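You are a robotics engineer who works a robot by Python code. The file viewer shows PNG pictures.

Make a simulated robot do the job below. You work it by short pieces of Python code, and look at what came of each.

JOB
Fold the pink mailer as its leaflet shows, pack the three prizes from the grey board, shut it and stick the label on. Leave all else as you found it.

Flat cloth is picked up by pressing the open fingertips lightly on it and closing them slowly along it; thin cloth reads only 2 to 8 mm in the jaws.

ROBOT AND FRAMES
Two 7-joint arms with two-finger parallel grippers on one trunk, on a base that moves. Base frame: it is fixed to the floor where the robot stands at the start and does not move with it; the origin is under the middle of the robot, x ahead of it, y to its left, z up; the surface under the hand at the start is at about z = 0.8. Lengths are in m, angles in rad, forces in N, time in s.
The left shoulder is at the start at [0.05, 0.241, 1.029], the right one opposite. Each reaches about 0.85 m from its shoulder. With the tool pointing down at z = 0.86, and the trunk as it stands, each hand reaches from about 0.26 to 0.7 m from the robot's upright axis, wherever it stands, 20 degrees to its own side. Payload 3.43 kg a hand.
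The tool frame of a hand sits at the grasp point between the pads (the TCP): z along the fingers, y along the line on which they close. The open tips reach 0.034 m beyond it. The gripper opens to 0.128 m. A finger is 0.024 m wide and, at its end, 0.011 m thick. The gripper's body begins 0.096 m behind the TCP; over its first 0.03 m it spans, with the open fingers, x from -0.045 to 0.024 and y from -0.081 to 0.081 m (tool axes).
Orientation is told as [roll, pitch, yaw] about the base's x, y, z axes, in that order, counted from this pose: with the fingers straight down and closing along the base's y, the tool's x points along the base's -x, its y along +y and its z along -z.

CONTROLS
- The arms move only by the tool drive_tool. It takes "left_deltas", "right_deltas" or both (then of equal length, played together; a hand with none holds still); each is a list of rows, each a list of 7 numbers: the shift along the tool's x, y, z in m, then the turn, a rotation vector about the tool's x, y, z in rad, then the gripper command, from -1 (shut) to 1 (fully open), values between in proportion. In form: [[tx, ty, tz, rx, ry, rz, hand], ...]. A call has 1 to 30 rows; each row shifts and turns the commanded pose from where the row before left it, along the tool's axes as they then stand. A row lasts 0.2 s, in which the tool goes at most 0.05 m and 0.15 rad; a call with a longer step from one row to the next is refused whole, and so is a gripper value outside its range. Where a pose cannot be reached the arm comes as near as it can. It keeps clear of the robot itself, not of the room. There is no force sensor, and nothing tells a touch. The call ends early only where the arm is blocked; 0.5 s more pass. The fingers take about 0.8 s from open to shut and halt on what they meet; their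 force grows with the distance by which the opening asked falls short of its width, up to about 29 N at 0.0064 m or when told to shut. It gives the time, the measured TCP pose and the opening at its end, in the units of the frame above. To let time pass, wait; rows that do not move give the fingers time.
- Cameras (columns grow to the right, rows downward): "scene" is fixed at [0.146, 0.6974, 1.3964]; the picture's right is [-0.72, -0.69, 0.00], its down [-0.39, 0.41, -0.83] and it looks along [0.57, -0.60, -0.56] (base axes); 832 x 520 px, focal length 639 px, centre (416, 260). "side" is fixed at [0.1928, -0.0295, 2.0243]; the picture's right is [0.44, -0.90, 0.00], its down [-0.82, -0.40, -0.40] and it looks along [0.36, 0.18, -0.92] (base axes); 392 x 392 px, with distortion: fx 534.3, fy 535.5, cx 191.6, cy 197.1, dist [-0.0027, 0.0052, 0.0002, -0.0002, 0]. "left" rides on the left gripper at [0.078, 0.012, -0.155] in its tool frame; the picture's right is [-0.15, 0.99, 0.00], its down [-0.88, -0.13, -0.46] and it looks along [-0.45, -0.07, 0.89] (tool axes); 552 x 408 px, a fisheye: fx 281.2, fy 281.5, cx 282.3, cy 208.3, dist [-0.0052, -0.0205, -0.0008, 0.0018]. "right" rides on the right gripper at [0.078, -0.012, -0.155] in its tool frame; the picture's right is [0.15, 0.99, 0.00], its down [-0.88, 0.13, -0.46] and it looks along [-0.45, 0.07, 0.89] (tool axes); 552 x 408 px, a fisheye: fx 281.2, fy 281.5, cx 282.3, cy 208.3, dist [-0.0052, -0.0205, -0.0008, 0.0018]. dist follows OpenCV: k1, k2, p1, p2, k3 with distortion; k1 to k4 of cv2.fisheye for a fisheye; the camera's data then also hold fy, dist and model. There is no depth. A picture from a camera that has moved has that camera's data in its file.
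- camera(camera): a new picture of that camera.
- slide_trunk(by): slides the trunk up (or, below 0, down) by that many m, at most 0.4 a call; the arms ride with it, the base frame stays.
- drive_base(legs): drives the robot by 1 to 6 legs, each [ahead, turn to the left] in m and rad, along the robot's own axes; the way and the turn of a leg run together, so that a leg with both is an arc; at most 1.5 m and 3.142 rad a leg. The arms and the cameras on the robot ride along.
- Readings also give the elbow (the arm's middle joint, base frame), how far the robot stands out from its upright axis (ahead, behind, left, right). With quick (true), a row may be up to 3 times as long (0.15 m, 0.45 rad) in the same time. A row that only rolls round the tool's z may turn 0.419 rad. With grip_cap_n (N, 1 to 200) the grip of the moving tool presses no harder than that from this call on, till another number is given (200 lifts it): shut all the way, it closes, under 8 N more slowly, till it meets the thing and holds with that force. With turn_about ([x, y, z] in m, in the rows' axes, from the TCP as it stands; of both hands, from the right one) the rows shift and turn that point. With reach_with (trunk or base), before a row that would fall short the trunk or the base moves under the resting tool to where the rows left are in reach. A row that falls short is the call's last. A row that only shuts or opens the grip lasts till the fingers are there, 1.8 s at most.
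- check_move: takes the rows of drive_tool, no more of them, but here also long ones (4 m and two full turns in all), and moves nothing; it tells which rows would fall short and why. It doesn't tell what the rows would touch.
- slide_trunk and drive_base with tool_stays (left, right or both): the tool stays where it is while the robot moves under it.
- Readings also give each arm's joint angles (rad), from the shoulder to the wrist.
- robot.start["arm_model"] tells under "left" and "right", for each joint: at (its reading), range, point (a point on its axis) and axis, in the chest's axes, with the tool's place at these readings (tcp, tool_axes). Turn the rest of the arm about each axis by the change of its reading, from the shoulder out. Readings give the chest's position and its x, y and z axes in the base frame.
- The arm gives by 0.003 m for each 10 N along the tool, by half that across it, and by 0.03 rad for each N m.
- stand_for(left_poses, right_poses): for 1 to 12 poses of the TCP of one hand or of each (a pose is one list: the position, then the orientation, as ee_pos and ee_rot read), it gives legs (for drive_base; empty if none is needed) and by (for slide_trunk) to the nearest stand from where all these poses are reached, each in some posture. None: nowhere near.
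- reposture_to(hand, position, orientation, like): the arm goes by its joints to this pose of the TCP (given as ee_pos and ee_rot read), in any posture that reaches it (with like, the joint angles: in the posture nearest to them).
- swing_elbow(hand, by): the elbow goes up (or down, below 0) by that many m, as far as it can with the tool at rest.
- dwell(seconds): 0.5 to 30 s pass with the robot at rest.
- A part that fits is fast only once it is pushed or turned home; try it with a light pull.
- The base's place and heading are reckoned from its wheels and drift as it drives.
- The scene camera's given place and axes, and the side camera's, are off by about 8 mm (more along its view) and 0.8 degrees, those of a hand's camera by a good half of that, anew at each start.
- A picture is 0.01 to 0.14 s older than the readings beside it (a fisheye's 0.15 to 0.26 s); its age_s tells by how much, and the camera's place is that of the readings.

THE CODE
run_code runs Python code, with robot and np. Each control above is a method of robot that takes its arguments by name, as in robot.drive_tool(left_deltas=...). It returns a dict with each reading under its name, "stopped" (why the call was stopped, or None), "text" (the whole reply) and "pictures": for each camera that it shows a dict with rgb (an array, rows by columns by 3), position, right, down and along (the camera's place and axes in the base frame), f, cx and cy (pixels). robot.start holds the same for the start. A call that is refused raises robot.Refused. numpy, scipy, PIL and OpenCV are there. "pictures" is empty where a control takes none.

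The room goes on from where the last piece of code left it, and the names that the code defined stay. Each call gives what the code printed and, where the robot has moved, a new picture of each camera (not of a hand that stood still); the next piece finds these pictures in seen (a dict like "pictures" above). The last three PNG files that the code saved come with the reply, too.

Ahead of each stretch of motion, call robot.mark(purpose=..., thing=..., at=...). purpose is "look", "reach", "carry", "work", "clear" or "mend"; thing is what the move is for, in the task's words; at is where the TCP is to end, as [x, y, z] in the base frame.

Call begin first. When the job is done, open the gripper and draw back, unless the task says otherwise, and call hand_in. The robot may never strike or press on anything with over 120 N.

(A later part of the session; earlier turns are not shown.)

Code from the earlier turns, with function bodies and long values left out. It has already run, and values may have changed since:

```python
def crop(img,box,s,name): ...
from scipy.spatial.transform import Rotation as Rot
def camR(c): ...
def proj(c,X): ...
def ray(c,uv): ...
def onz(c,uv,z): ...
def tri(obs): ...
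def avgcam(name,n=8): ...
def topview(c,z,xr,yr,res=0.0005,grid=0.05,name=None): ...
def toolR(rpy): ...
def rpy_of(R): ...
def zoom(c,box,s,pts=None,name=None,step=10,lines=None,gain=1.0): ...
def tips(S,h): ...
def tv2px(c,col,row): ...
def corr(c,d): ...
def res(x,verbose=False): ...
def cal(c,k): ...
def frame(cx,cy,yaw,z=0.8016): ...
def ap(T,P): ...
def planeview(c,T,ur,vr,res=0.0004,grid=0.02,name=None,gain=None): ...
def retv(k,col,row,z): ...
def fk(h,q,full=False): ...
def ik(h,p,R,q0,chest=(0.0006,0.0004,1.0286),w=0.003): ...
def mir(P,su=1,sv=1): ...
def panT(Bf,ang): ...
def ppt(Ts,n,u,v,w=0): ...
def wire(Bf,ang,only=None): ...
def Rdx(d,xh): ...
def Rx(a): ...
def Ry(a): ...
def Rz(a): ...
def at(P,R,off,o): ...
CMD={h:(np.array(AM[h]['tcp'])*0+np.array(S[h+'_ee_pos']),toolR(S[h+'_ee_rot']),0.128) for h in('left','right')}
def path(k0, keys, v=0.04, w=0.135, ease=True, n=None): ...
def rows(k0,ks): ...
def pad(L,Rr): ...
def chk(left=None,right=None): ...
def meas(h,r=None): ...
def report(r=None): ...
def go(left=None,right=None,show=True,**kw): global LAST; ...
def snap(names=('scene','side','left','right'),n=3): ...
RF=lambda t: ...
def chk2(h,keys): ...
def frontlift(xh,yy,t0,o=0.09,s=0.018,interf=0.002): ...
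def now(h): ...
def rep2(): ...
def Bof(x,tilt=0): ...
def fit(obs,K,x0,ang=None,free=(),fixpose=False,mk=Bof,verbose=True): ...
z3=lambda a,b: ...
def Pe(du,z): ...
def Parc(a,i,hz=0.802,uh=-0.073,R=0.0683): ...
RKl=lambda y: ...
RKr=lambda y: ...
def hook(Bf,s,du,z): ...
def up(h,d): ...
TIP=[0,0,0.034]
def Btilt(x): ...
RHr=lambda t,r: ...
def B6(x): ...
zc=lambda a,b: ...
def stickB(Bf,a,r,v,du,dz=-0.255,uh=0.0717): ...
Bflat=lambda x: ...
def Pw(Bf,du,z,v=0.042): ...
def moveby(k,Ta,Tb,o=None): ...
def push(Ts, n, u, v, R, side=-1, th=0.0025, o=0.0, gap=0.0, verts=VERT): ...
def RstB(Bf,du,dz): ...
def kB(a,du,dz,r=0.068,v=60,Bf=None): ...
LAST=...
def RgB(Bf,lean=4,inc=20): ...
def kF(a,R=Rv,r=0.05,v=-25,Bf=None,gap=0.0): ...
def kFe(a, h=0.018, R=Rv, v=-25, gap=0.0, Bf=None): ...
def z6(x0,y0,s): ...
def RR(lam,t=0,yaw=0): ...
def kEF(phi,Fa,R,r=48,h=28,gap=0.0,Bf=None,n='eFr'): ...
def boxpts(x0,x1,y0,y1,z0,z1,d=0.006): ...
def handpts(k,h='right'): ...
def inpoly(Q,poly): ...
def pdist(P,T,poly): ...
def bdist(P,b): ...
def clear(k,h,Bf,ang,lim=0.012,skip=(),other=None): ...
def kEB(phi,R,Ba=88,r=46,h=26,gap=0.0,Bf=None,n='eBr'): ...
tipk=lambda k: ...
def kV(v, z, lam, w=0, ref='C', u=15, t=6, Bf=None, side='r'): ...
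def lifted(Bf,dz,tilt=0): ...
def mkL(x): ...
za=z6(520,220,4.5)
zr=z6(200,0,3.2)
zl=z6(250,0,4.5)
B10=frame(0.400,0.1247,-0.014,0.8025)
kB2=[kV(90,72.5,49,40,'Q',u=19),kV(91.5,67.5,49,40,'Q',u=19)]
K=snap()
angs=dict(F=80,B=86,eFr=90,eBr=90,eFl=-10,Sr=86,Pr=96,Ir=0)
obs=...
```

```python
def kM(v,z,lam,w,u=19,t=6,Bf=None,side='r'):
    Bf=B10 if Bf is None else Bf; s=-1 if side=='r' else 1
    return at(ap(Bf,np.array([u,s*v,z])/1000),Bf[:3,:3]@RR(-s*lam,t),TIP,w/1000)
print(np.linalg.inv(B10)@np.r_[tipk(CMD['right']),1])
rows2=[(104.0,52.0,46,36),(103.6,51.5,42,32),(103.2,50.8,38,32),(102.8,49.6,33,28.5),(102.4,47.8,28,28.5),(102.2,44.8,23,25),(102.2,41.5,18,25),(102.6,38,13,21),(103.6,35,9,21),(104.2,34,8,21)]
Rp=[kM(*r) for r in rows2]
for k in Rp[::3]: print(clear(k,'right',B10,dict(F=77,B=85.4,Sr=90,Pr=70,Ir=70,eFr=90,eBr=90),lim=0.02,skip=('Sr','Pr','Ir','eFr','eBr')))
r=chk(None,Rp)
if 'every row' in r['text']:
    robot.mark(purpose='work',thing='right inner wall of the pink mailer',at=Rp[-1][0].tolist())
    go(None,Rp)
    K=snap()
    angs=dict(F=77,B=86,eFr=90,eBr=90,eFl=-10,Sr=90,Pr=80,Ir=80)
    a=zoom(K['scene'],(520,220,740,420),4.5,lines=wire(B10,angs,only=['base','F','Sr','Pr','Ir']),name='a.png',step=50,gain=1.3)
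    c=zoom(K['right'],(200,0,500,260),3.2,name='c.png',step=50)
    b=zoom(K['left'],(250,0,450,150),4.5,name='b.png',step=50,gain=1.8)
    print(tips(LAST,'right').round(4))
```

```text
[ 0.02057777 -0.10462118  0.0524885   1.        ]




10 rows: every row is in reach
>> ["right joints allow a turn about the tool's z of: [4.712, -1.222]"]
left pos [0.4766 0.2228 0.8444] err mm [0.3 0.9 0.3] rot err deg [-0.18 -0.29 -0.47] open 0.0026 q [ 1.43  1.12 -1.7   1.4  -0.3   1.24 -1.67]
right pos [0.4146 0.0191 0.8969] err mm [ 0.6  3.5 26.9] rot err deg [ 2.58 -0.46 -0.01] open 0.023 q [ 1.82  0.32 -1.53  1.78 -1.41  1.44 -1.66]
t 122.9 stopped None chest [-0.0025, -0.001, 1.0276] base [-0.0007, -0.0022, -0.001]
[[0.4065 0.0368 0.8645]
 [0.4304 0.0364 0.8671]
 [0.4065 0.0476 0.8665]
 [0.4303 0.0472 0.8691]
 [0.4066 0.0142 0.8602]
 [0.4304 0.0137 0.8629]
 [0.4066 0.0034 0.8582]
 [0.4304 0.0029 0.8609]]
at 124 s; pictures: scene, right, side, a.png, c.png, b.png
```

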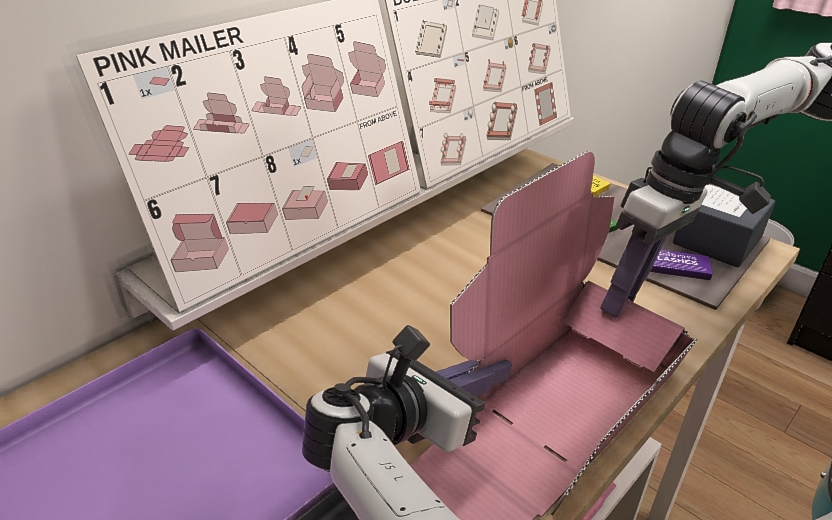

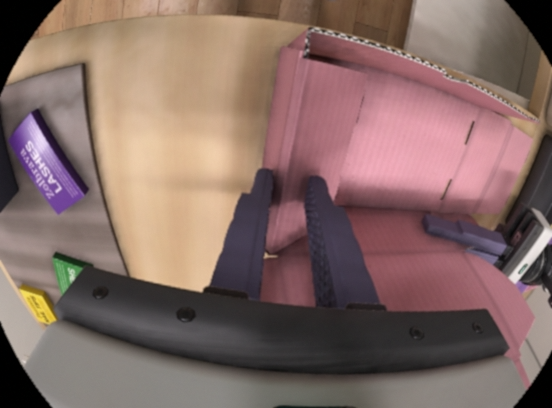

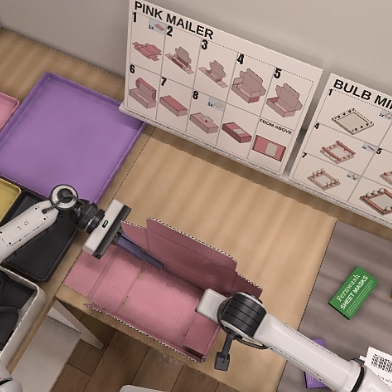

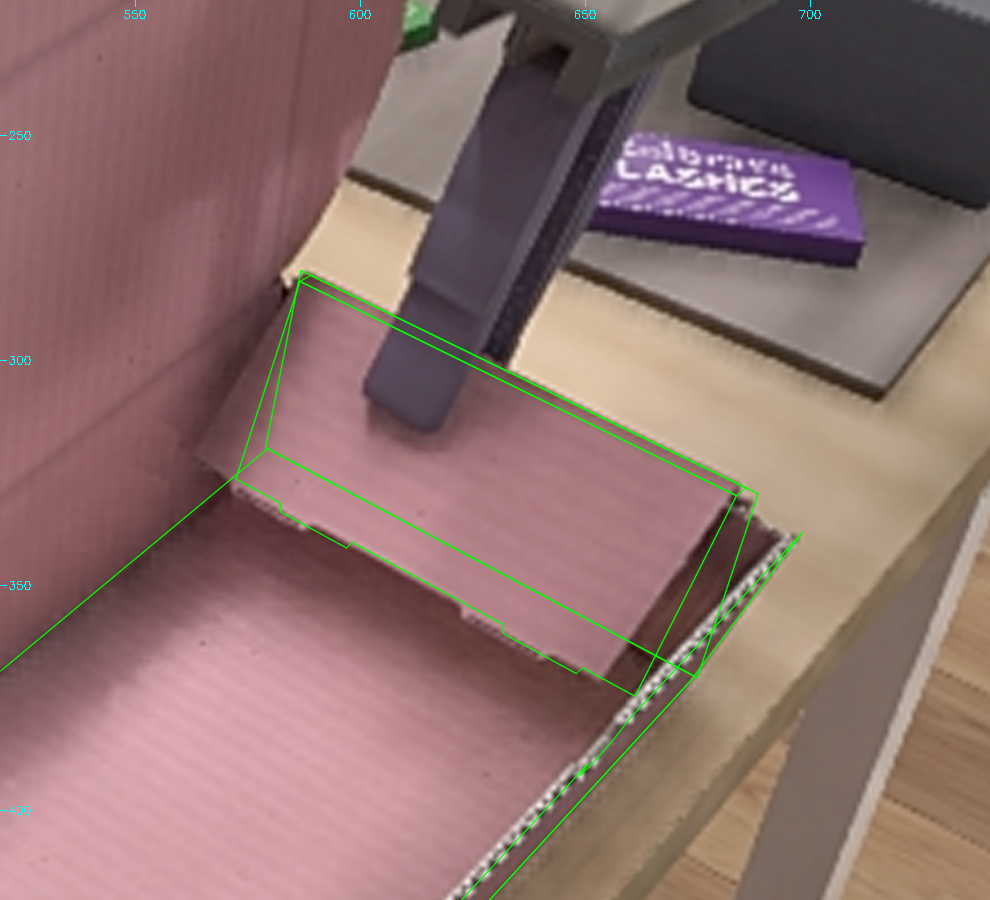

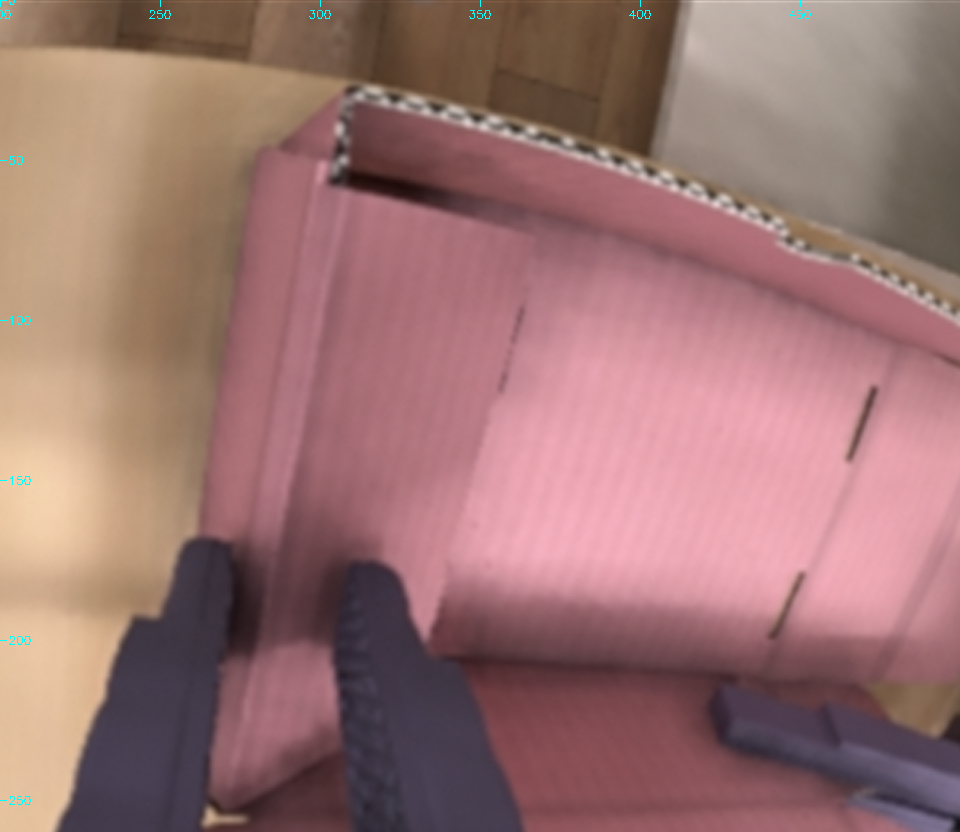

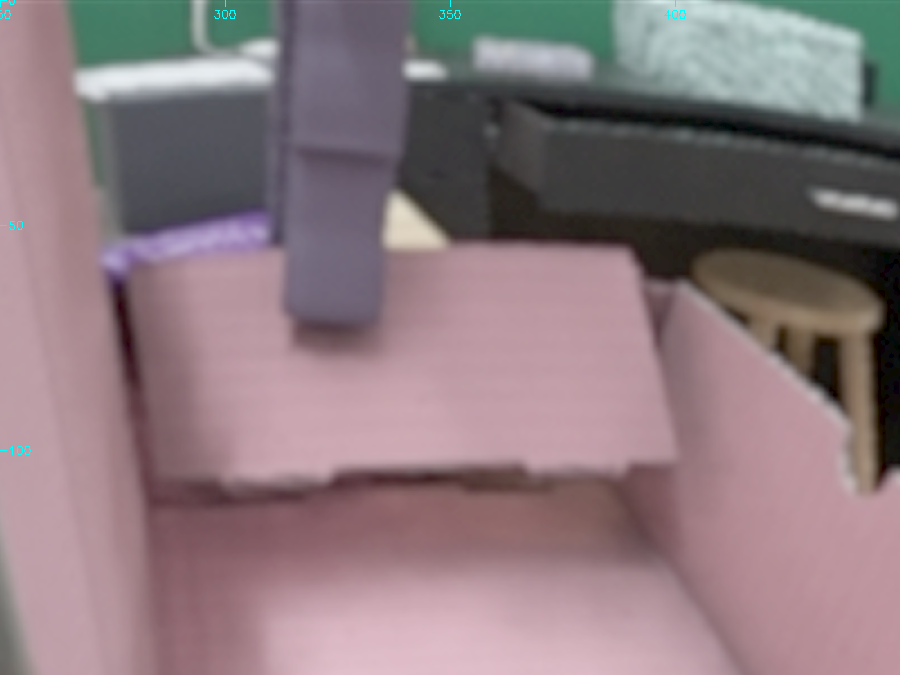

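```python
Kjam=K; Sjam=LAST
p,R,o=CMD['right']
robot.mark(purpose='mend',thing='right inner wall of the pink mailer',at=(p+[0,0.002,0.021]).tolist())
go(None,path(CMD['right'],[(p+np.array([0,0.002,0.021]),Rx(2)@R,o)],n=3))
K=snap()
a=zoom(Kjam['right'],(270,15,380,125),8,name='a.png',step=10,gain=1.3)
b=zoom(K['right'],(270,15,380,125),8,name='b.png',step=10,gain=1.3)
c=zoom(K['scene'],(630,310,720,390),10,name='c.png',step=10,gain=1.5)
print(tips(LAST,'right').round(4))
```

```text
>> ["right joints allow a turn about the tool's z of: [5.411, -1.222]"]
left pos [0.4762 0.2229 0.8458] err mm [-0.1  1.   1.7] rot err deg [ 0.12  0.03 -0.66] open 0.0026 q [ 1.43  1.12 -1.7   1.41 -0.31  1.24 -1.66]
right pos [0.4149 0.0192 0.8943] err mm [0.9 1.6 3.3] rot err deg [ 0.18 -0.28 -0.17] open 0.024 q [ 1.83  0.32 -1.54  1.78 -1.41  1.44 -1.65]
t 124.8 stopped None chest [-0.0005, 0.0003, 1.0284] base [-0.0007, -0.0022, -0.001]
[[0.4068 0.0372 0.8618]
 [0.4306 0.0367 0.8645]
 [0.4068 0.048  0.8638]
 [0.4306 0.0475 0.8664]
 [0.4067 0.0136 0.8576]
 [0.4306 0.0131 0.8602]
 [0.4067 0.0028 0.8557]
 [0.4306 0.0023 0.8583]]
at 125 s; pictures: scene, side, a.png, b.png, c.png
```

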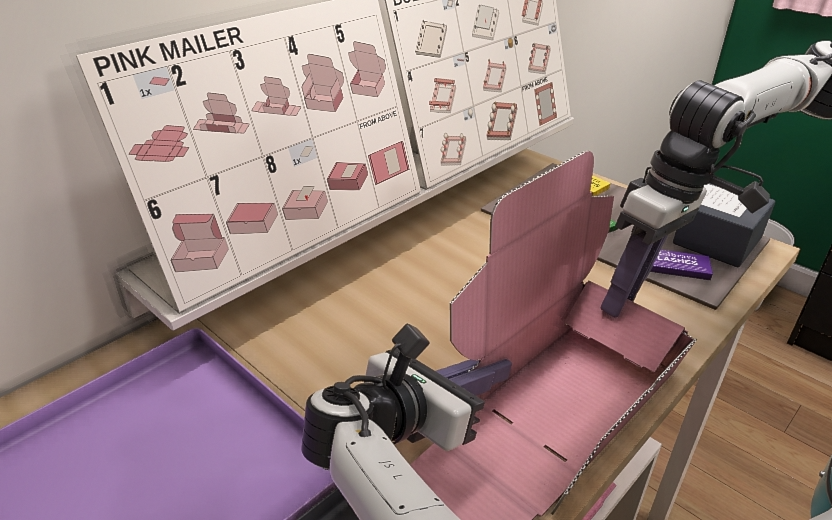

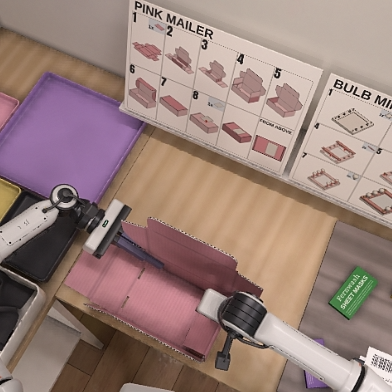

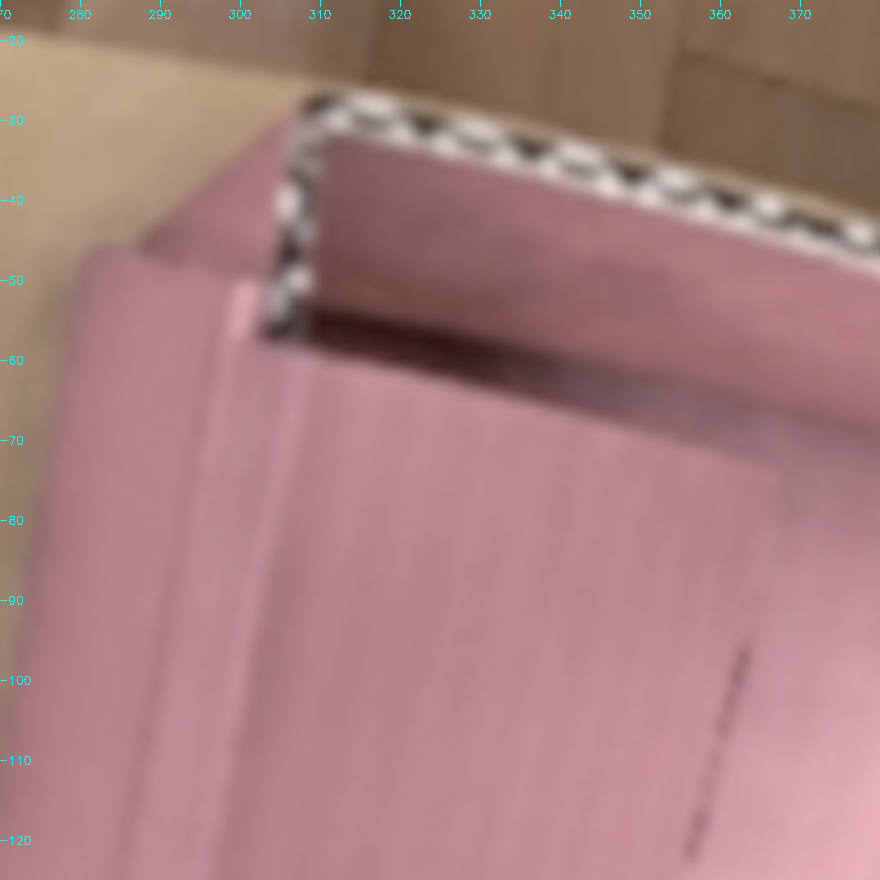

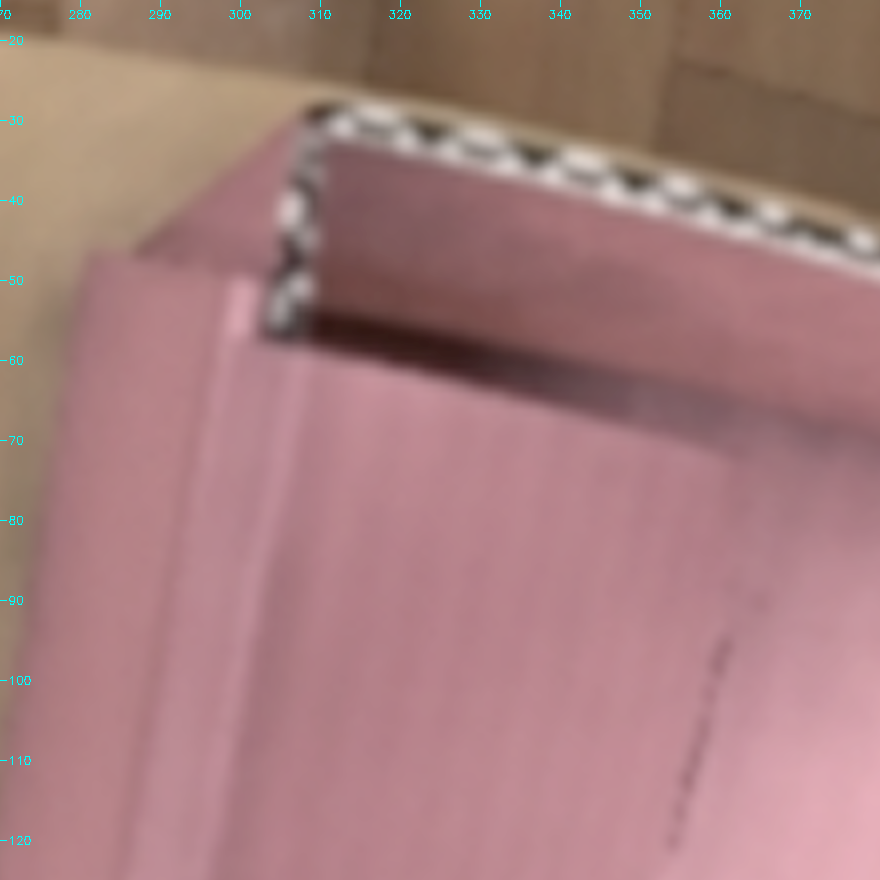

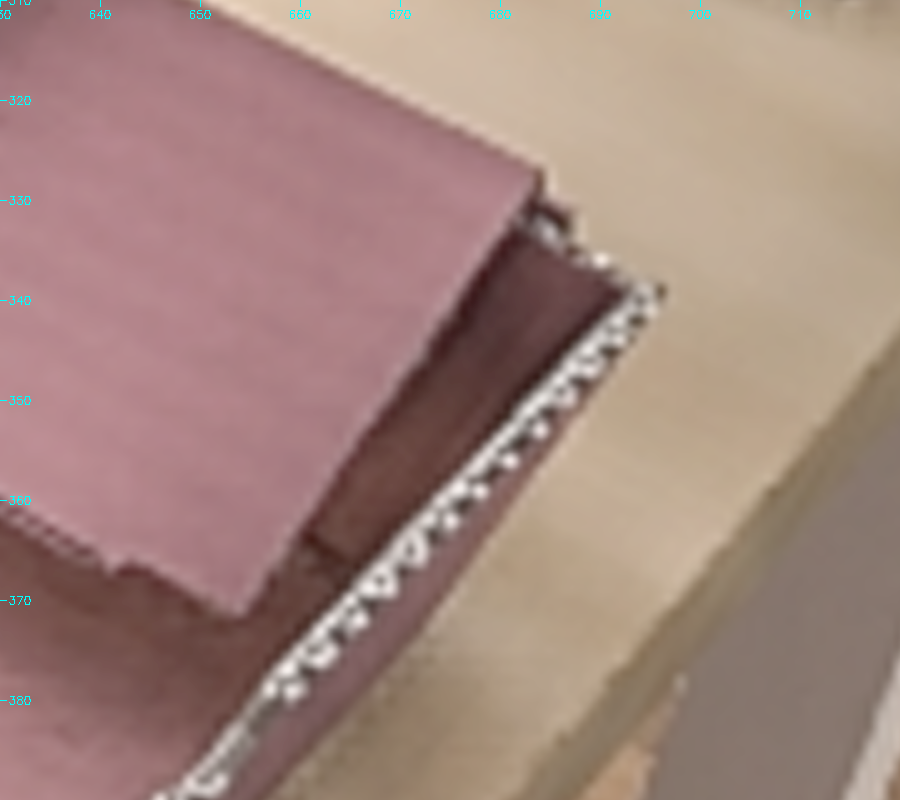

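```python
K=snap(n=5)
zr8=z6(270,15,8); zs=z6(630,310,10)
def loc(P,Bf=None): 
    Bf=B10 if Bf is None else Bf; return ((np.linalg.inv(Bf)@np.r_[P,1])[:3]*1000).round(1)
for nm,pr,ps in [('F top corner',(318,112),(655,293)),('S top front corner',(243,278),(570,216)),('I top front corner',(305,343),(543,172)),('I free corner',(738,458),(240,615))]:
    X,res=tri([(K['right'],zr8(*pr)),(K['scene'],zs(*ps))]); print(nm,loc(X),res)
a=zoom(K['scene'],(670,318,705,350),26,name='a.png',step=5,gain=1.4)
b=zoom(K['left'],(375,45,415,85),22,name='b.png',step=5,gain=1.6)
c=zoom(K['left'],(255,40,345,125),10,name='c.png',step=10,gain=2)
```

```text
F top corner [ -85.1 -109.2   63.3] [array([0.1, 1. ]), array([0.5, 0.2])]
S top front corner [ -72.  -112.7   65.4] [array([0.1, 1.1]), array([0.5, 0.2])]
I top front corner [ -68.3 -109.3   72.4] [array([0.1, 1.2]), array([0.5, 0.2])]
I free corner [-64.8 -57.6  30.3] [array([-0. ,  0.8]), array([0.5, 0.2])]
at 125 s; pictures: a.png, b.png, c.png
```

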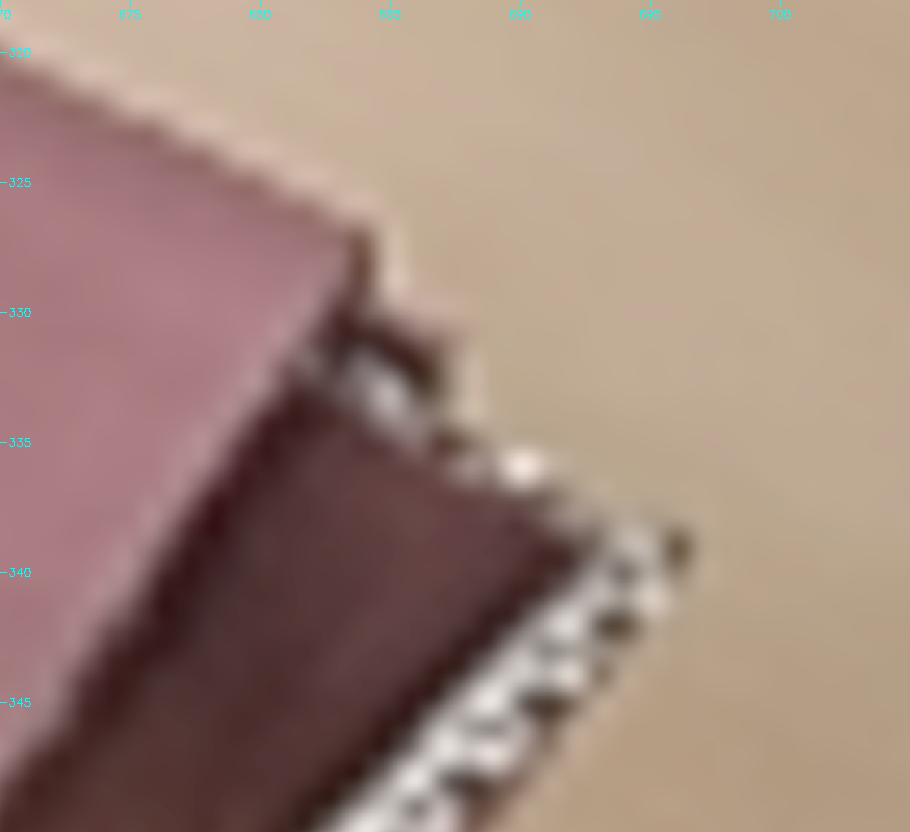

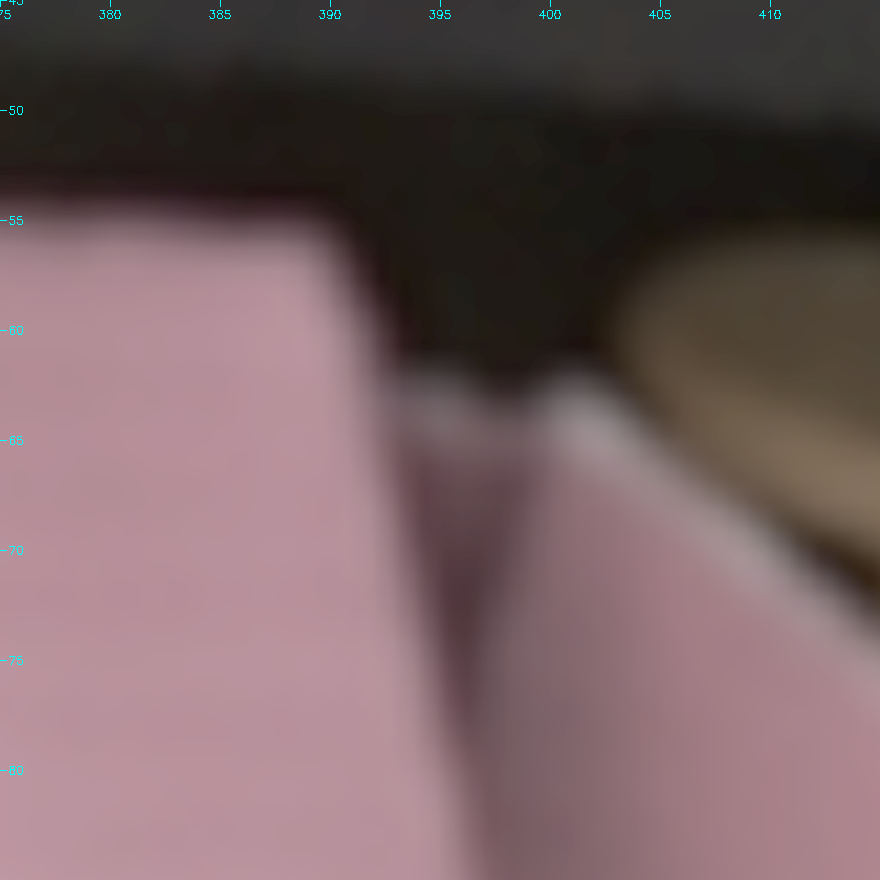

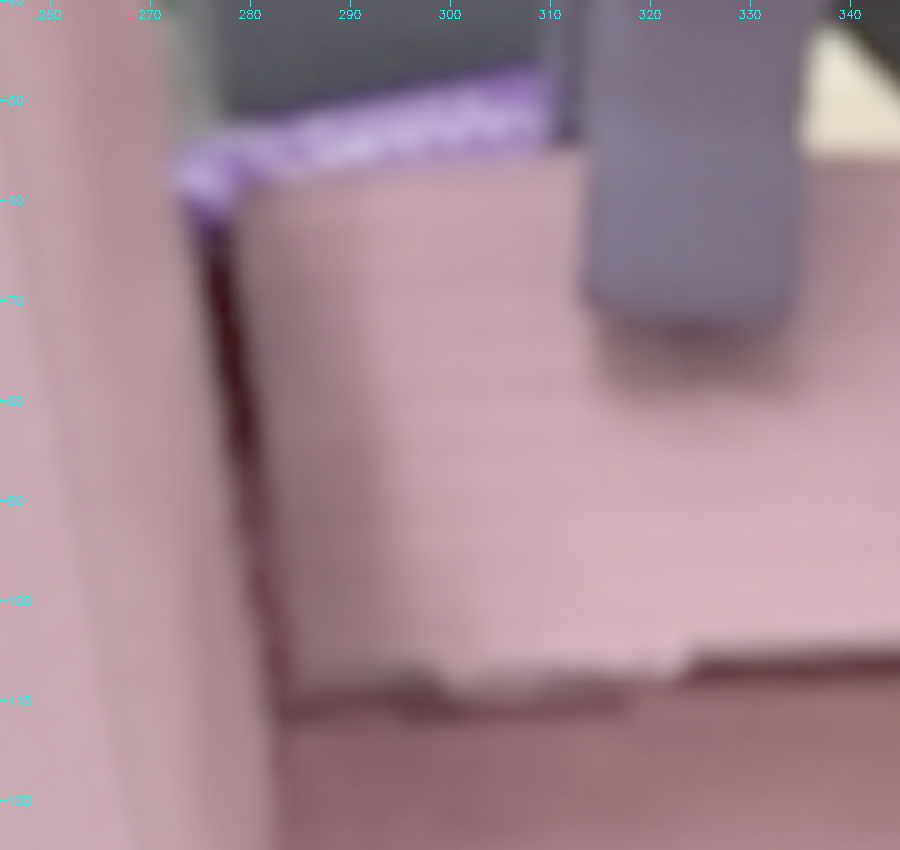

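```python
B10=frame(0.400,0.1250,-0.012,0.8025)
kR=kV(112.7,56,19,28,'O',u=19)
print(loc(tipk(CMD['right'])),loc(tipk(kR)))
TB=lambda a: panT(B10,{'B':a})['B']
kL=moveby(CMD['left'],TB(85.5),TB(89))
robot.mark(purpose='mend',thing='front wall of the pink mailer',at=kL[0].tolist())
Rp=path(CMD['right'],[kR],n=3); Rp=[(p,R,0.028) for p,R,o in Rp]
Lp=path(CMD['left'],[kL],n=3)
Lp+= [(kL[0],kL[1],0.03)]
go(Lp,Rp)
K=snap()
angs=dict(F=78.6,B=89,eFr=90,eBr=90,eFl=-10,Sr=90,Pr=30,Ir=85)
a=zoom(K['scene'],(420,130,740,500),2.7,lines=wire(B10,angs,only=['base','F','Sr','Pr','Ir','B','L','T','Wl']),name='a.png',step=50,gain=1.2)
print(tips(LAST,'right').round(4))
```

```text
[  18.8 -101.4   55.2] [ 18.5 -99.5  60.5]
>> ["left joints allow a turn about the tool's z of: [1.396, -5.061]", "right joints allow a turn about the tool's z of: [5.585, -1.222]"]
left pos [0.4737 0.222  0.846 ] err mm [-0.1  0.   1.8] rot err deg [ 0.08 -0.17  0.07] open 0.0293 q [ 1.42  1.15 -1.69  1.46 -0.31  1.19 -1.71]
right pos [0.4138 0.0147 0.8969] err mm [-0.   0.4  1.9] rot err deg [-0.26 -0.13  0.09] open 0.0282 q [ 1.76  0.44 -1.5   1.87 -1.42  1.33 -1.69]
t 126.2 stopped None chest [-0.0001, 0.0002, 1.0287] base [-0.0007, -0.0022, -0.001]
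[[0.4051 0.0391 0.8681]
 [0.4289 0.0388 0.8707]
 [0.4048 0.0495 0.8716]
 [0.4287 0.0492 0.8742]
 [0.4058 0.0123 0.8591]
 [0.4296 0.0121 0.8617]
 [0.406  0.0019 0.8556]
 [0.4299 0.0017 0.8582]]
at 126 s; pictures: scene, right, left, side, a.png
```

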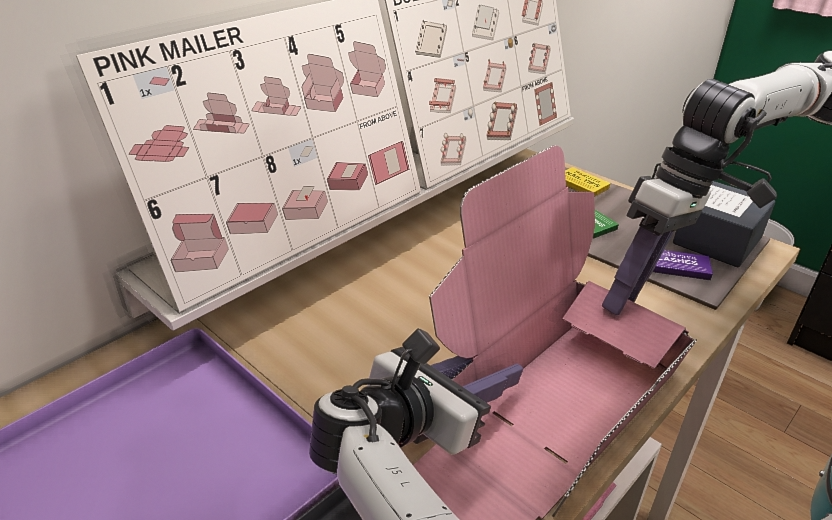

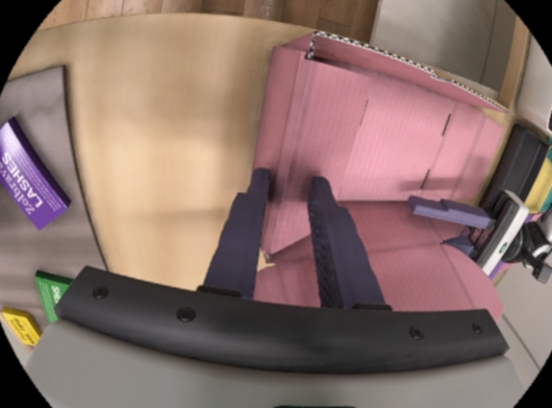

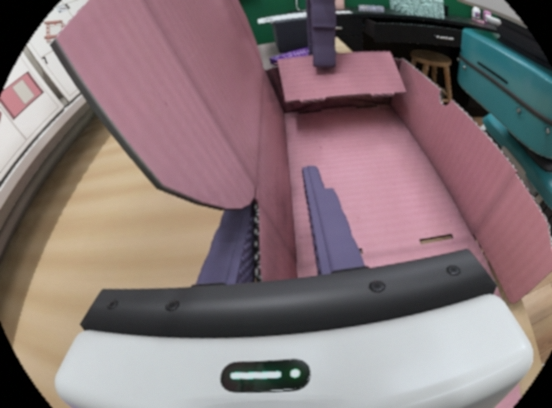

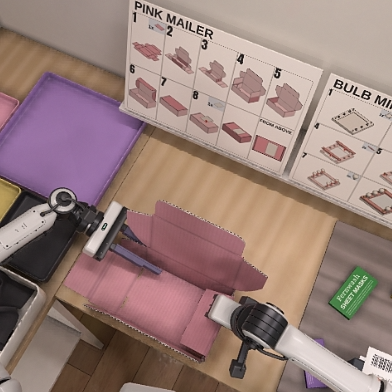

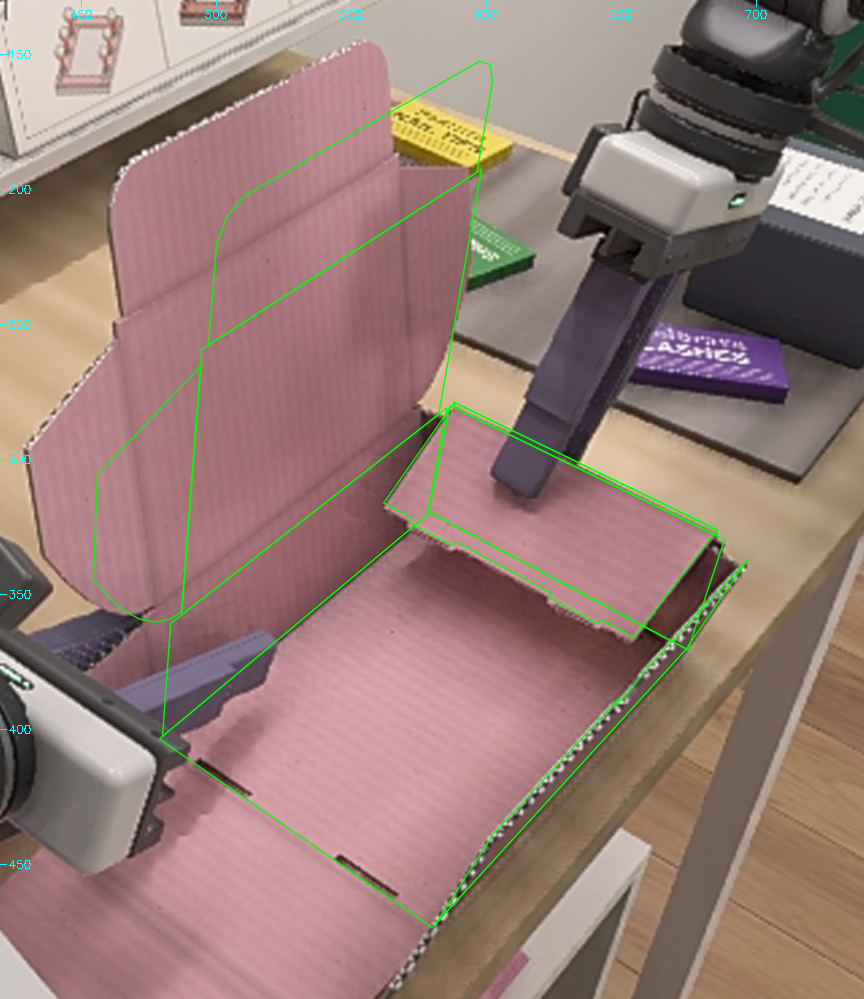

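```python
za=z6(420,130,2.7)
obs=[('scene','base',50,106.2,za(197,762)),('scene','base',25,106.2,za(251,795)),('scene','base',-25,106.2,za(338,856)),('scene','base',-50,106.2,za(398,894)),
('scene','L',280,102,za(115,322)),('scene','L',280,-102,za(397,154)),('scene','Wl',252,162,za(27,453)),('scene','Wr',252,-162,za(468,168)),('scene','B',141,-109.3,za(418,407)),('scene','F',-140,-109.3,za(741,568)),('scene','F',-140,109.3,za(492,838))]
x,a=fit(obs,K,[0.40,0.125,-0.012],dict(F=78,B=76,L=0),free=('F','B','L'),mk=Bflat)
def RL(lean,psi=0): return Rz(psi)@RR(-lean,0,90)
print(np.rad2deg(Rot.from_matrix(RL(70)@CMD['left'][1].T).as_rotvec()))
def push1(Ts,n,u,v,R,o,fs,gap=0.0,th=0.0025):
    # one finger (fs=+1/-1 along tool y) touching panel n from outside with its tip
    T=Ts[n]; N=T[:3,2]; V=np.array([[sx*0.012,sy*0.0055,0] for sx in(1,-1) for sy in(1,-1)])
    s=((V@R.T)@N).max(); P=ppt(Ts,n,u,v)-N*(s+gap+th)
    return at(P,R,[0,fs*(o/2+0.0055),0.034],o)
angs=dict(F=78.6,B=77,eFr=90,eBr=90,eFl=-10,Sr=90,Pr=30,Ir=90)
planB=[(0,70,0),(20,70,0),(40,68,3),(60,66,6),(80,64,9),(100,62,12),(120,62,14),(135,62,15),(148,62,15),(159,62,15)]
keysBL=[push1(panT(B10,dict(angs,eBl=p)),'eBl',71.7+28,109.3+46,RL(l,ps),0.03,-1) for p,l,ps in planB]
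for (p,l,ps),k in zip(planB,keysBL): print(p,tipk(k).round(3),clear(k,'left',B10,dict(angs,eBl=p),other=CMD['right']))
print(tipk(CMD['left']))
chk(path(CMD['left'],keysBL,v=0.015),None)
```

```text
pose [ 0.4004  0.1288 -0.0012] {'F': np.float64(78.3), 'B': np.float64(80.2), 'L': np.float64(-3.1)} res [0.8, 0.9, -2.4, -0.0, 0.8, 1.4, -2.6, 0.0, 0.8, 0.8, 0.3, -1.1, -0.6, -0.7, -0.4, -1.9, 0.7, -1.4, 0.3, -2.5, -0.1, 0.7]
[ 0.04196702 -0.50025182  0.00146552]
0 [0.469 0.279 0.827] f-/eBl:0 body/trays:3
20 [0.454 0.281 0.831] f-/eBl:2 body/trays:6
40 [0.439 0.275 0.834] f+/eBl:11 f-/eBl:2
60 [0.426 0.264 0.838] f+/eBl:8 f-/eBl:3 body/basket:10
80 [0.417 0.248 0.84 ] f+/eBl:11 f-/eBl:3 body/basket:-3
100 [0.414 0.23  0.84 ] f-/eBl:2 body/basket:12
120 [0.416 0.213 0.84 ] f-/eBl:2
135 [0.422 0.202 0.838] f-/eBl:2
148 [0.429 0.194 0.837] f-/eBl:2 body/eFl:10
159 [0.436 0.188 0.835] f-/eBl:2
[0.47366305 0.19002204 0.83262808]
17 rows: every row is in reach
at 126 s; pictures: scene, side
```

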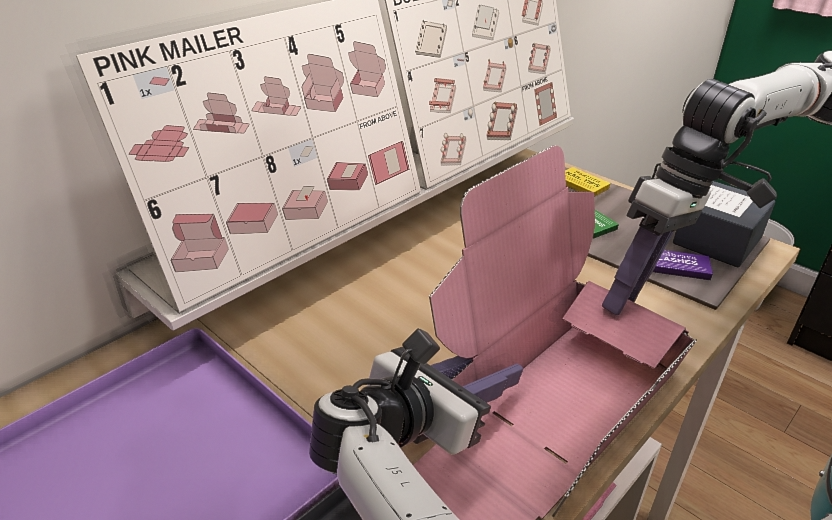

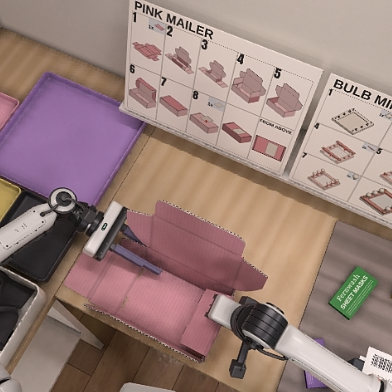

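```python
B10=frame(0.4002,0.1255,-0.006,0.8025)
angs=dict(F=78.4,B=78.5,L=-1.5,eFr=90,eBr=90,eFl=-10,Sr=90,Pr=30,Ir=90)
planB=[(0,59,0),(20,57,0),(40,55,0),(60,53,1),(80,53,4),(100,54,8),(120,56,11),(135,57,13),(148,57,14),(160,57,14)]
keysBL=[push1(panT(B10,dict(angs,eBl=p)),'eBl',71.7+28,109.3+46,RL(l,ps),0.03,-1) for p,l,ps in planB]
k0=keysBL[0]; kmid=at([0.4715,0.24,0.831],RL(65),TIP,0.03)
print('mid',clear(kmid,'left',B10,angs))
for (p,l,ps),k in zip(planB,keysBL): print(p,tipk(k).round(3),clear(k,'left',B10,dict(angs,eBl=p),lim=0.015,other=CMD['right']))
chk(path(CMD['left'],[kmid]+keysBL,v=0.015),None)
print('front')
planF=[(-10,40,0),(10,40,0),(30,40,0),(50,42,0),(70,44,0),(90,46,0),(110,48,0),(130,48,0),(145,48,0),(158,48,0)]
keysFL=[push(panT(B10,dict(angs,eFl=p)),'eFl',-71.7-24,109.3+46,RL(l,ps)) for p,l,ps in planF]
for (p,l,ps),k in zip(planF,keysFL): print(p,tipk(k).round(3),clear(k,'left',B10,dict(angs,eFl=p,eBl=78),lim=0.015,other=CMD['right']))
r=chk2('left',[kmid]+keysBL[::3]+keysFL)
```

```text
mid f-/B:6 f-/eBl:1
0 [0.468 0.28  0.828] f-/eBl:0
20 [0.453 0.282 0.831] f-/eBl:2
40 [0.438 0.278 0.834] f+/eBl:9 f-/eBl:2
60 [0.425 0.268 0.837] f+/eBl:9 f-/eBl:3
80 [0.415 0.252 0.839] f+/eBl:12 f-/eBl:3
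100 [0.412 0.233 0.839] f-/eBl:3
120 [0.414 0.216 0.839] f-/eBl:2
135 [0.42  0.204 0.838] f-/eBl:2
148 [0.427 0.195 0.836] f-/eBl:3
160 [0.435 0.189 0.835] f-/eBl:3
17 rows: every row is in reach
front
-10 [0.288 0.276 0.818] f-/eFl:2 f-/table:12 body/basket:15
10 [0.309 0.285 0.823] f+/table:14 f-/eFl:6 f-/table:14
30 [0.332 0.284 0.828] f+/eFl:12 f-/eFl:3
50 [0.348 0.278 0.831] f+/eFl:9 f-/eFl:2
70 [0.362 0.265 0.834] f+/eFl:6 f-/eFl:3
90 [0.369 0.246 0.835] f+/eFl:2 f-/eFl:3
110 [0.371 0.232 0.836] f+/eFl:3 f-/eFl:6
130 [0.368 0.216 0.835] f+/eFl:2 f-/eFl:9
145 [0.362 0.206 0.834] f+/eFl:2 f-/eFl:11
158 [0.354 0.198 0.832] f+/F:15 f+/eFl:2 f-/eFl:13
left every row is in reach
at 126 s; pictures: scene, side
```

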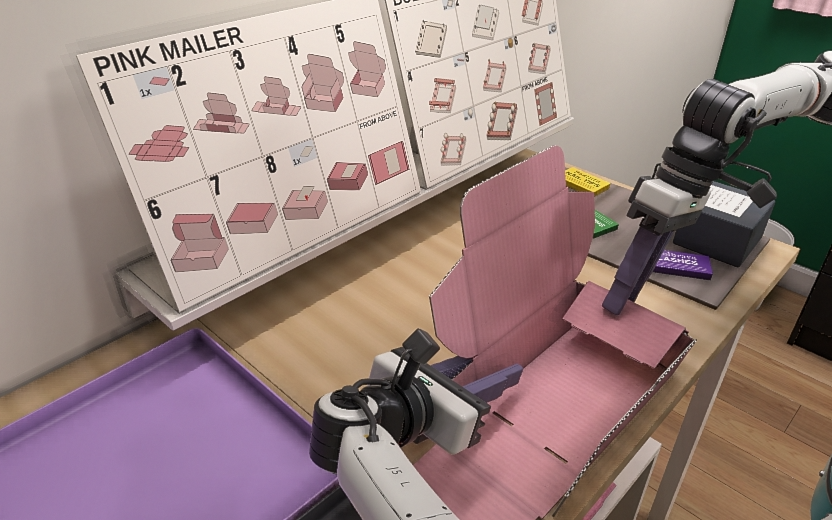

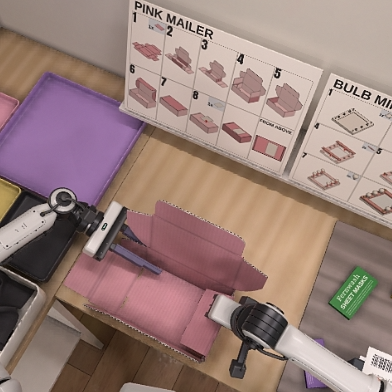

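```python
kRh=kM(101.3,56.0,11,20)
Rp=path(CMD['right'],[kRh],n=3); Rp=[(p,R,0.020) for p,R,o in Rp]
kmid=at([0.477,0.235,0.831],RL(66),TIP,0.03); kout=(keysBL[0][0]+[0.008,0,0],keysBL[0][1],0.03)
Lp=path(CMD['left'],[kmid,kout],v=0.022)
Lp+=path(Lp[-1],keysBL[1:],v=0.014)
r=chk(Lp,Rp)
if 'every row' in r['text']:
    robot.mark(purpose='work',thing='back left ear of the pink mailer',at=Lp[-1][0].tolist())
    go(Lp,Rp)
    K=snap()
    a=zoom(K['scene'],(420,250,740,520),3,lines=wire(B10,dict(angs,eBl=160),only=['base','F','Sr','Pr','Ir','B','eBl','eFl']),name='a.png',step=50,gain=1.2)
    c=zoom(K['left'],(100,0,552,300),2.2,lines=wire(B10,dict(angs,eBl=160),only=['base','F','B','eBl','eFl']),name='c.png',step=50)
```

```text
17 rows: every row is in reach
>> ["left joints allow a turn about the tool's z of: [1.745, -4.363]", "right joints allow a turn about the tool's z of: [5.411, -1.222]"]
left pos [0.4287 0.2155 0.8535] err mm [ 1.  -1.4  0.3] rot err deg [ 0.01 -0.09 -0.04] open 0.0297 q [ 1.51  1.42 -1.66  1.96 -0.73  0.85 -1.2 ]
right pos [0.4161 0.0169 0.8972] err mm [ 1.  -0.7  5.5] rot err deg [ 0.11 -0.13  0.07] open 0.0217 q [ 1.81  0.33 -1.53  1.78 -1.4   1.44 -1.68]
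t 130.2 stopped None chest [-0.0008, 0.0, 1.0287] base [-0.0007, -0.0022, -0.001]
at 130 s; pictures: scene, right, left, side, a.png, c.png
```

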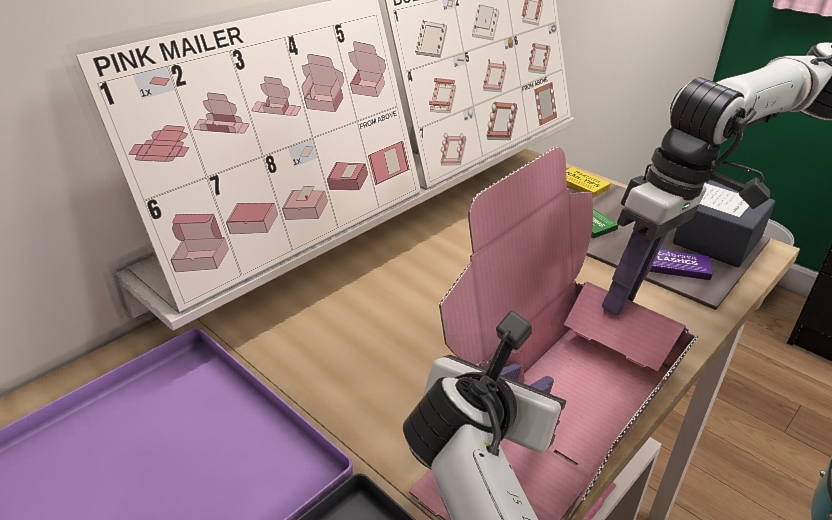

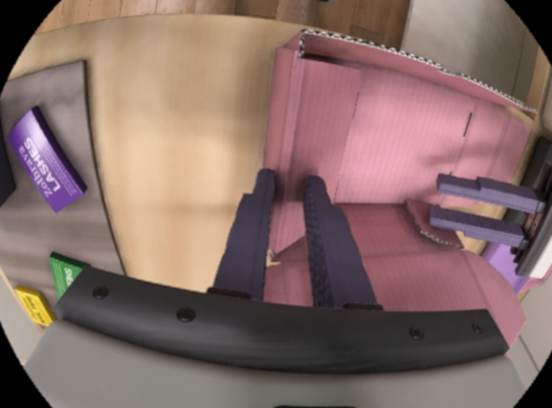

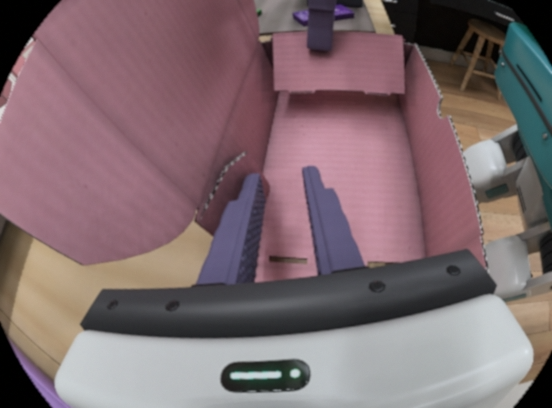

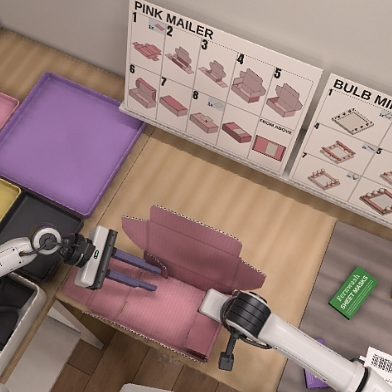

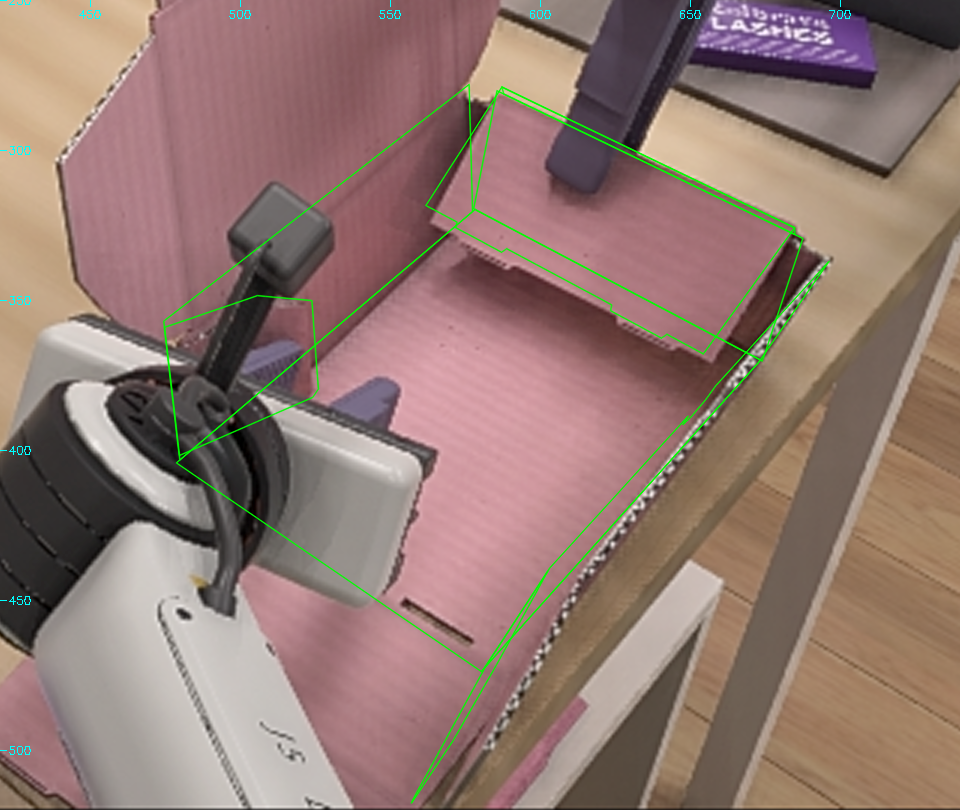

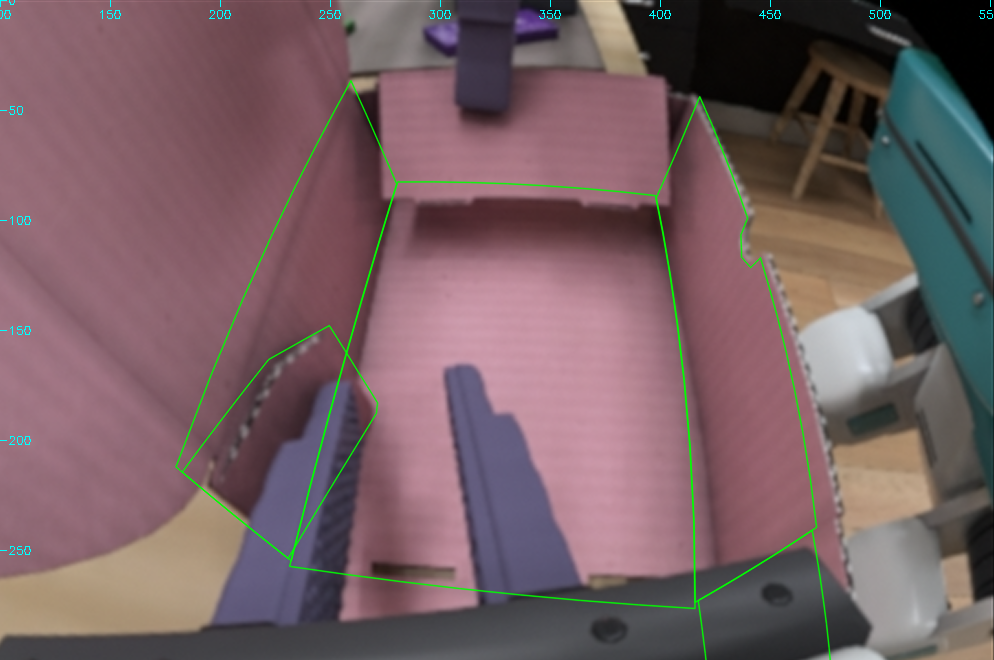

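```python
za=z6(420,250,3); zl=z6(100,0,2.2)
obs=[('scene','base',-25,106.2,za(404,601)),('scene','base',-50,106.2,za(473,641)),('left','base',50,106.2,zl(372,569)),('left','base',25,106.2,zl(454,575)),('left','base',-25,106.2,zl(590,582)),
('scene','Wl',252,162,za(60,160)),('scene','B',141,-109.3,za(466,97)),('scene','F',-140,-109.3,za(828,260)),('left','F',-140,-109.3,zl(696,96)),('left','F',-140,-11,zl(750,214)),('left','F',-140,11,zl(767,257)),('scene','F',-140,109.3,za(578,585)),
('scene','Ir',66,-254.5,za(431,223)),('scene','Ir',-66,-254.5,za(712,361)),('left','Ir',66,-254.5,zl(384,198)),('left','Ir',-66,-254.5,zl(670,204)),
('left','eBl',122,177,zl(318,337)),('left','eBl',138,109.3,zl(210,482)),('scene','eFl',-122,177,za(488,748))]
x,a=fit(obs,K,[0.395,0.125,0.04],dict(F=78,B=79,L=-1.5,eBl=165,eFl=-10,Sr=90,Pr=30,Ir=95),free=('F','B','eBl','eFl','Ir'),mk=Bflat)
```

```text
pose [0.3957 0.1259 0.0401] {'F': np.float64(78.8), 'B': np.float64(80.5), 'eBl': np.float64(171.3), 'eFl': np.float64(-8.3), 'Ir': np.float64(102.3)} res [0.0, 0.5, -3.5, -0.6, 0.7, 0.4, -2.7, 0.2, 0.4, 0.5, -0.4, 0.1, 0.3, -2.7, 0.5, -1.5, -0.1, -1.1, 1.0, -0.3, 0.7, -1.5, 0.1, -3.0, 0.2, -0.5, 0.4, 0.4, -0.4, -0.5, -0.3, 0.2, -0.0, -2.0, 1.0, 2.0, -0.5, 1.0]
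at 130 s; pictures: none, as the robot has not moved
```

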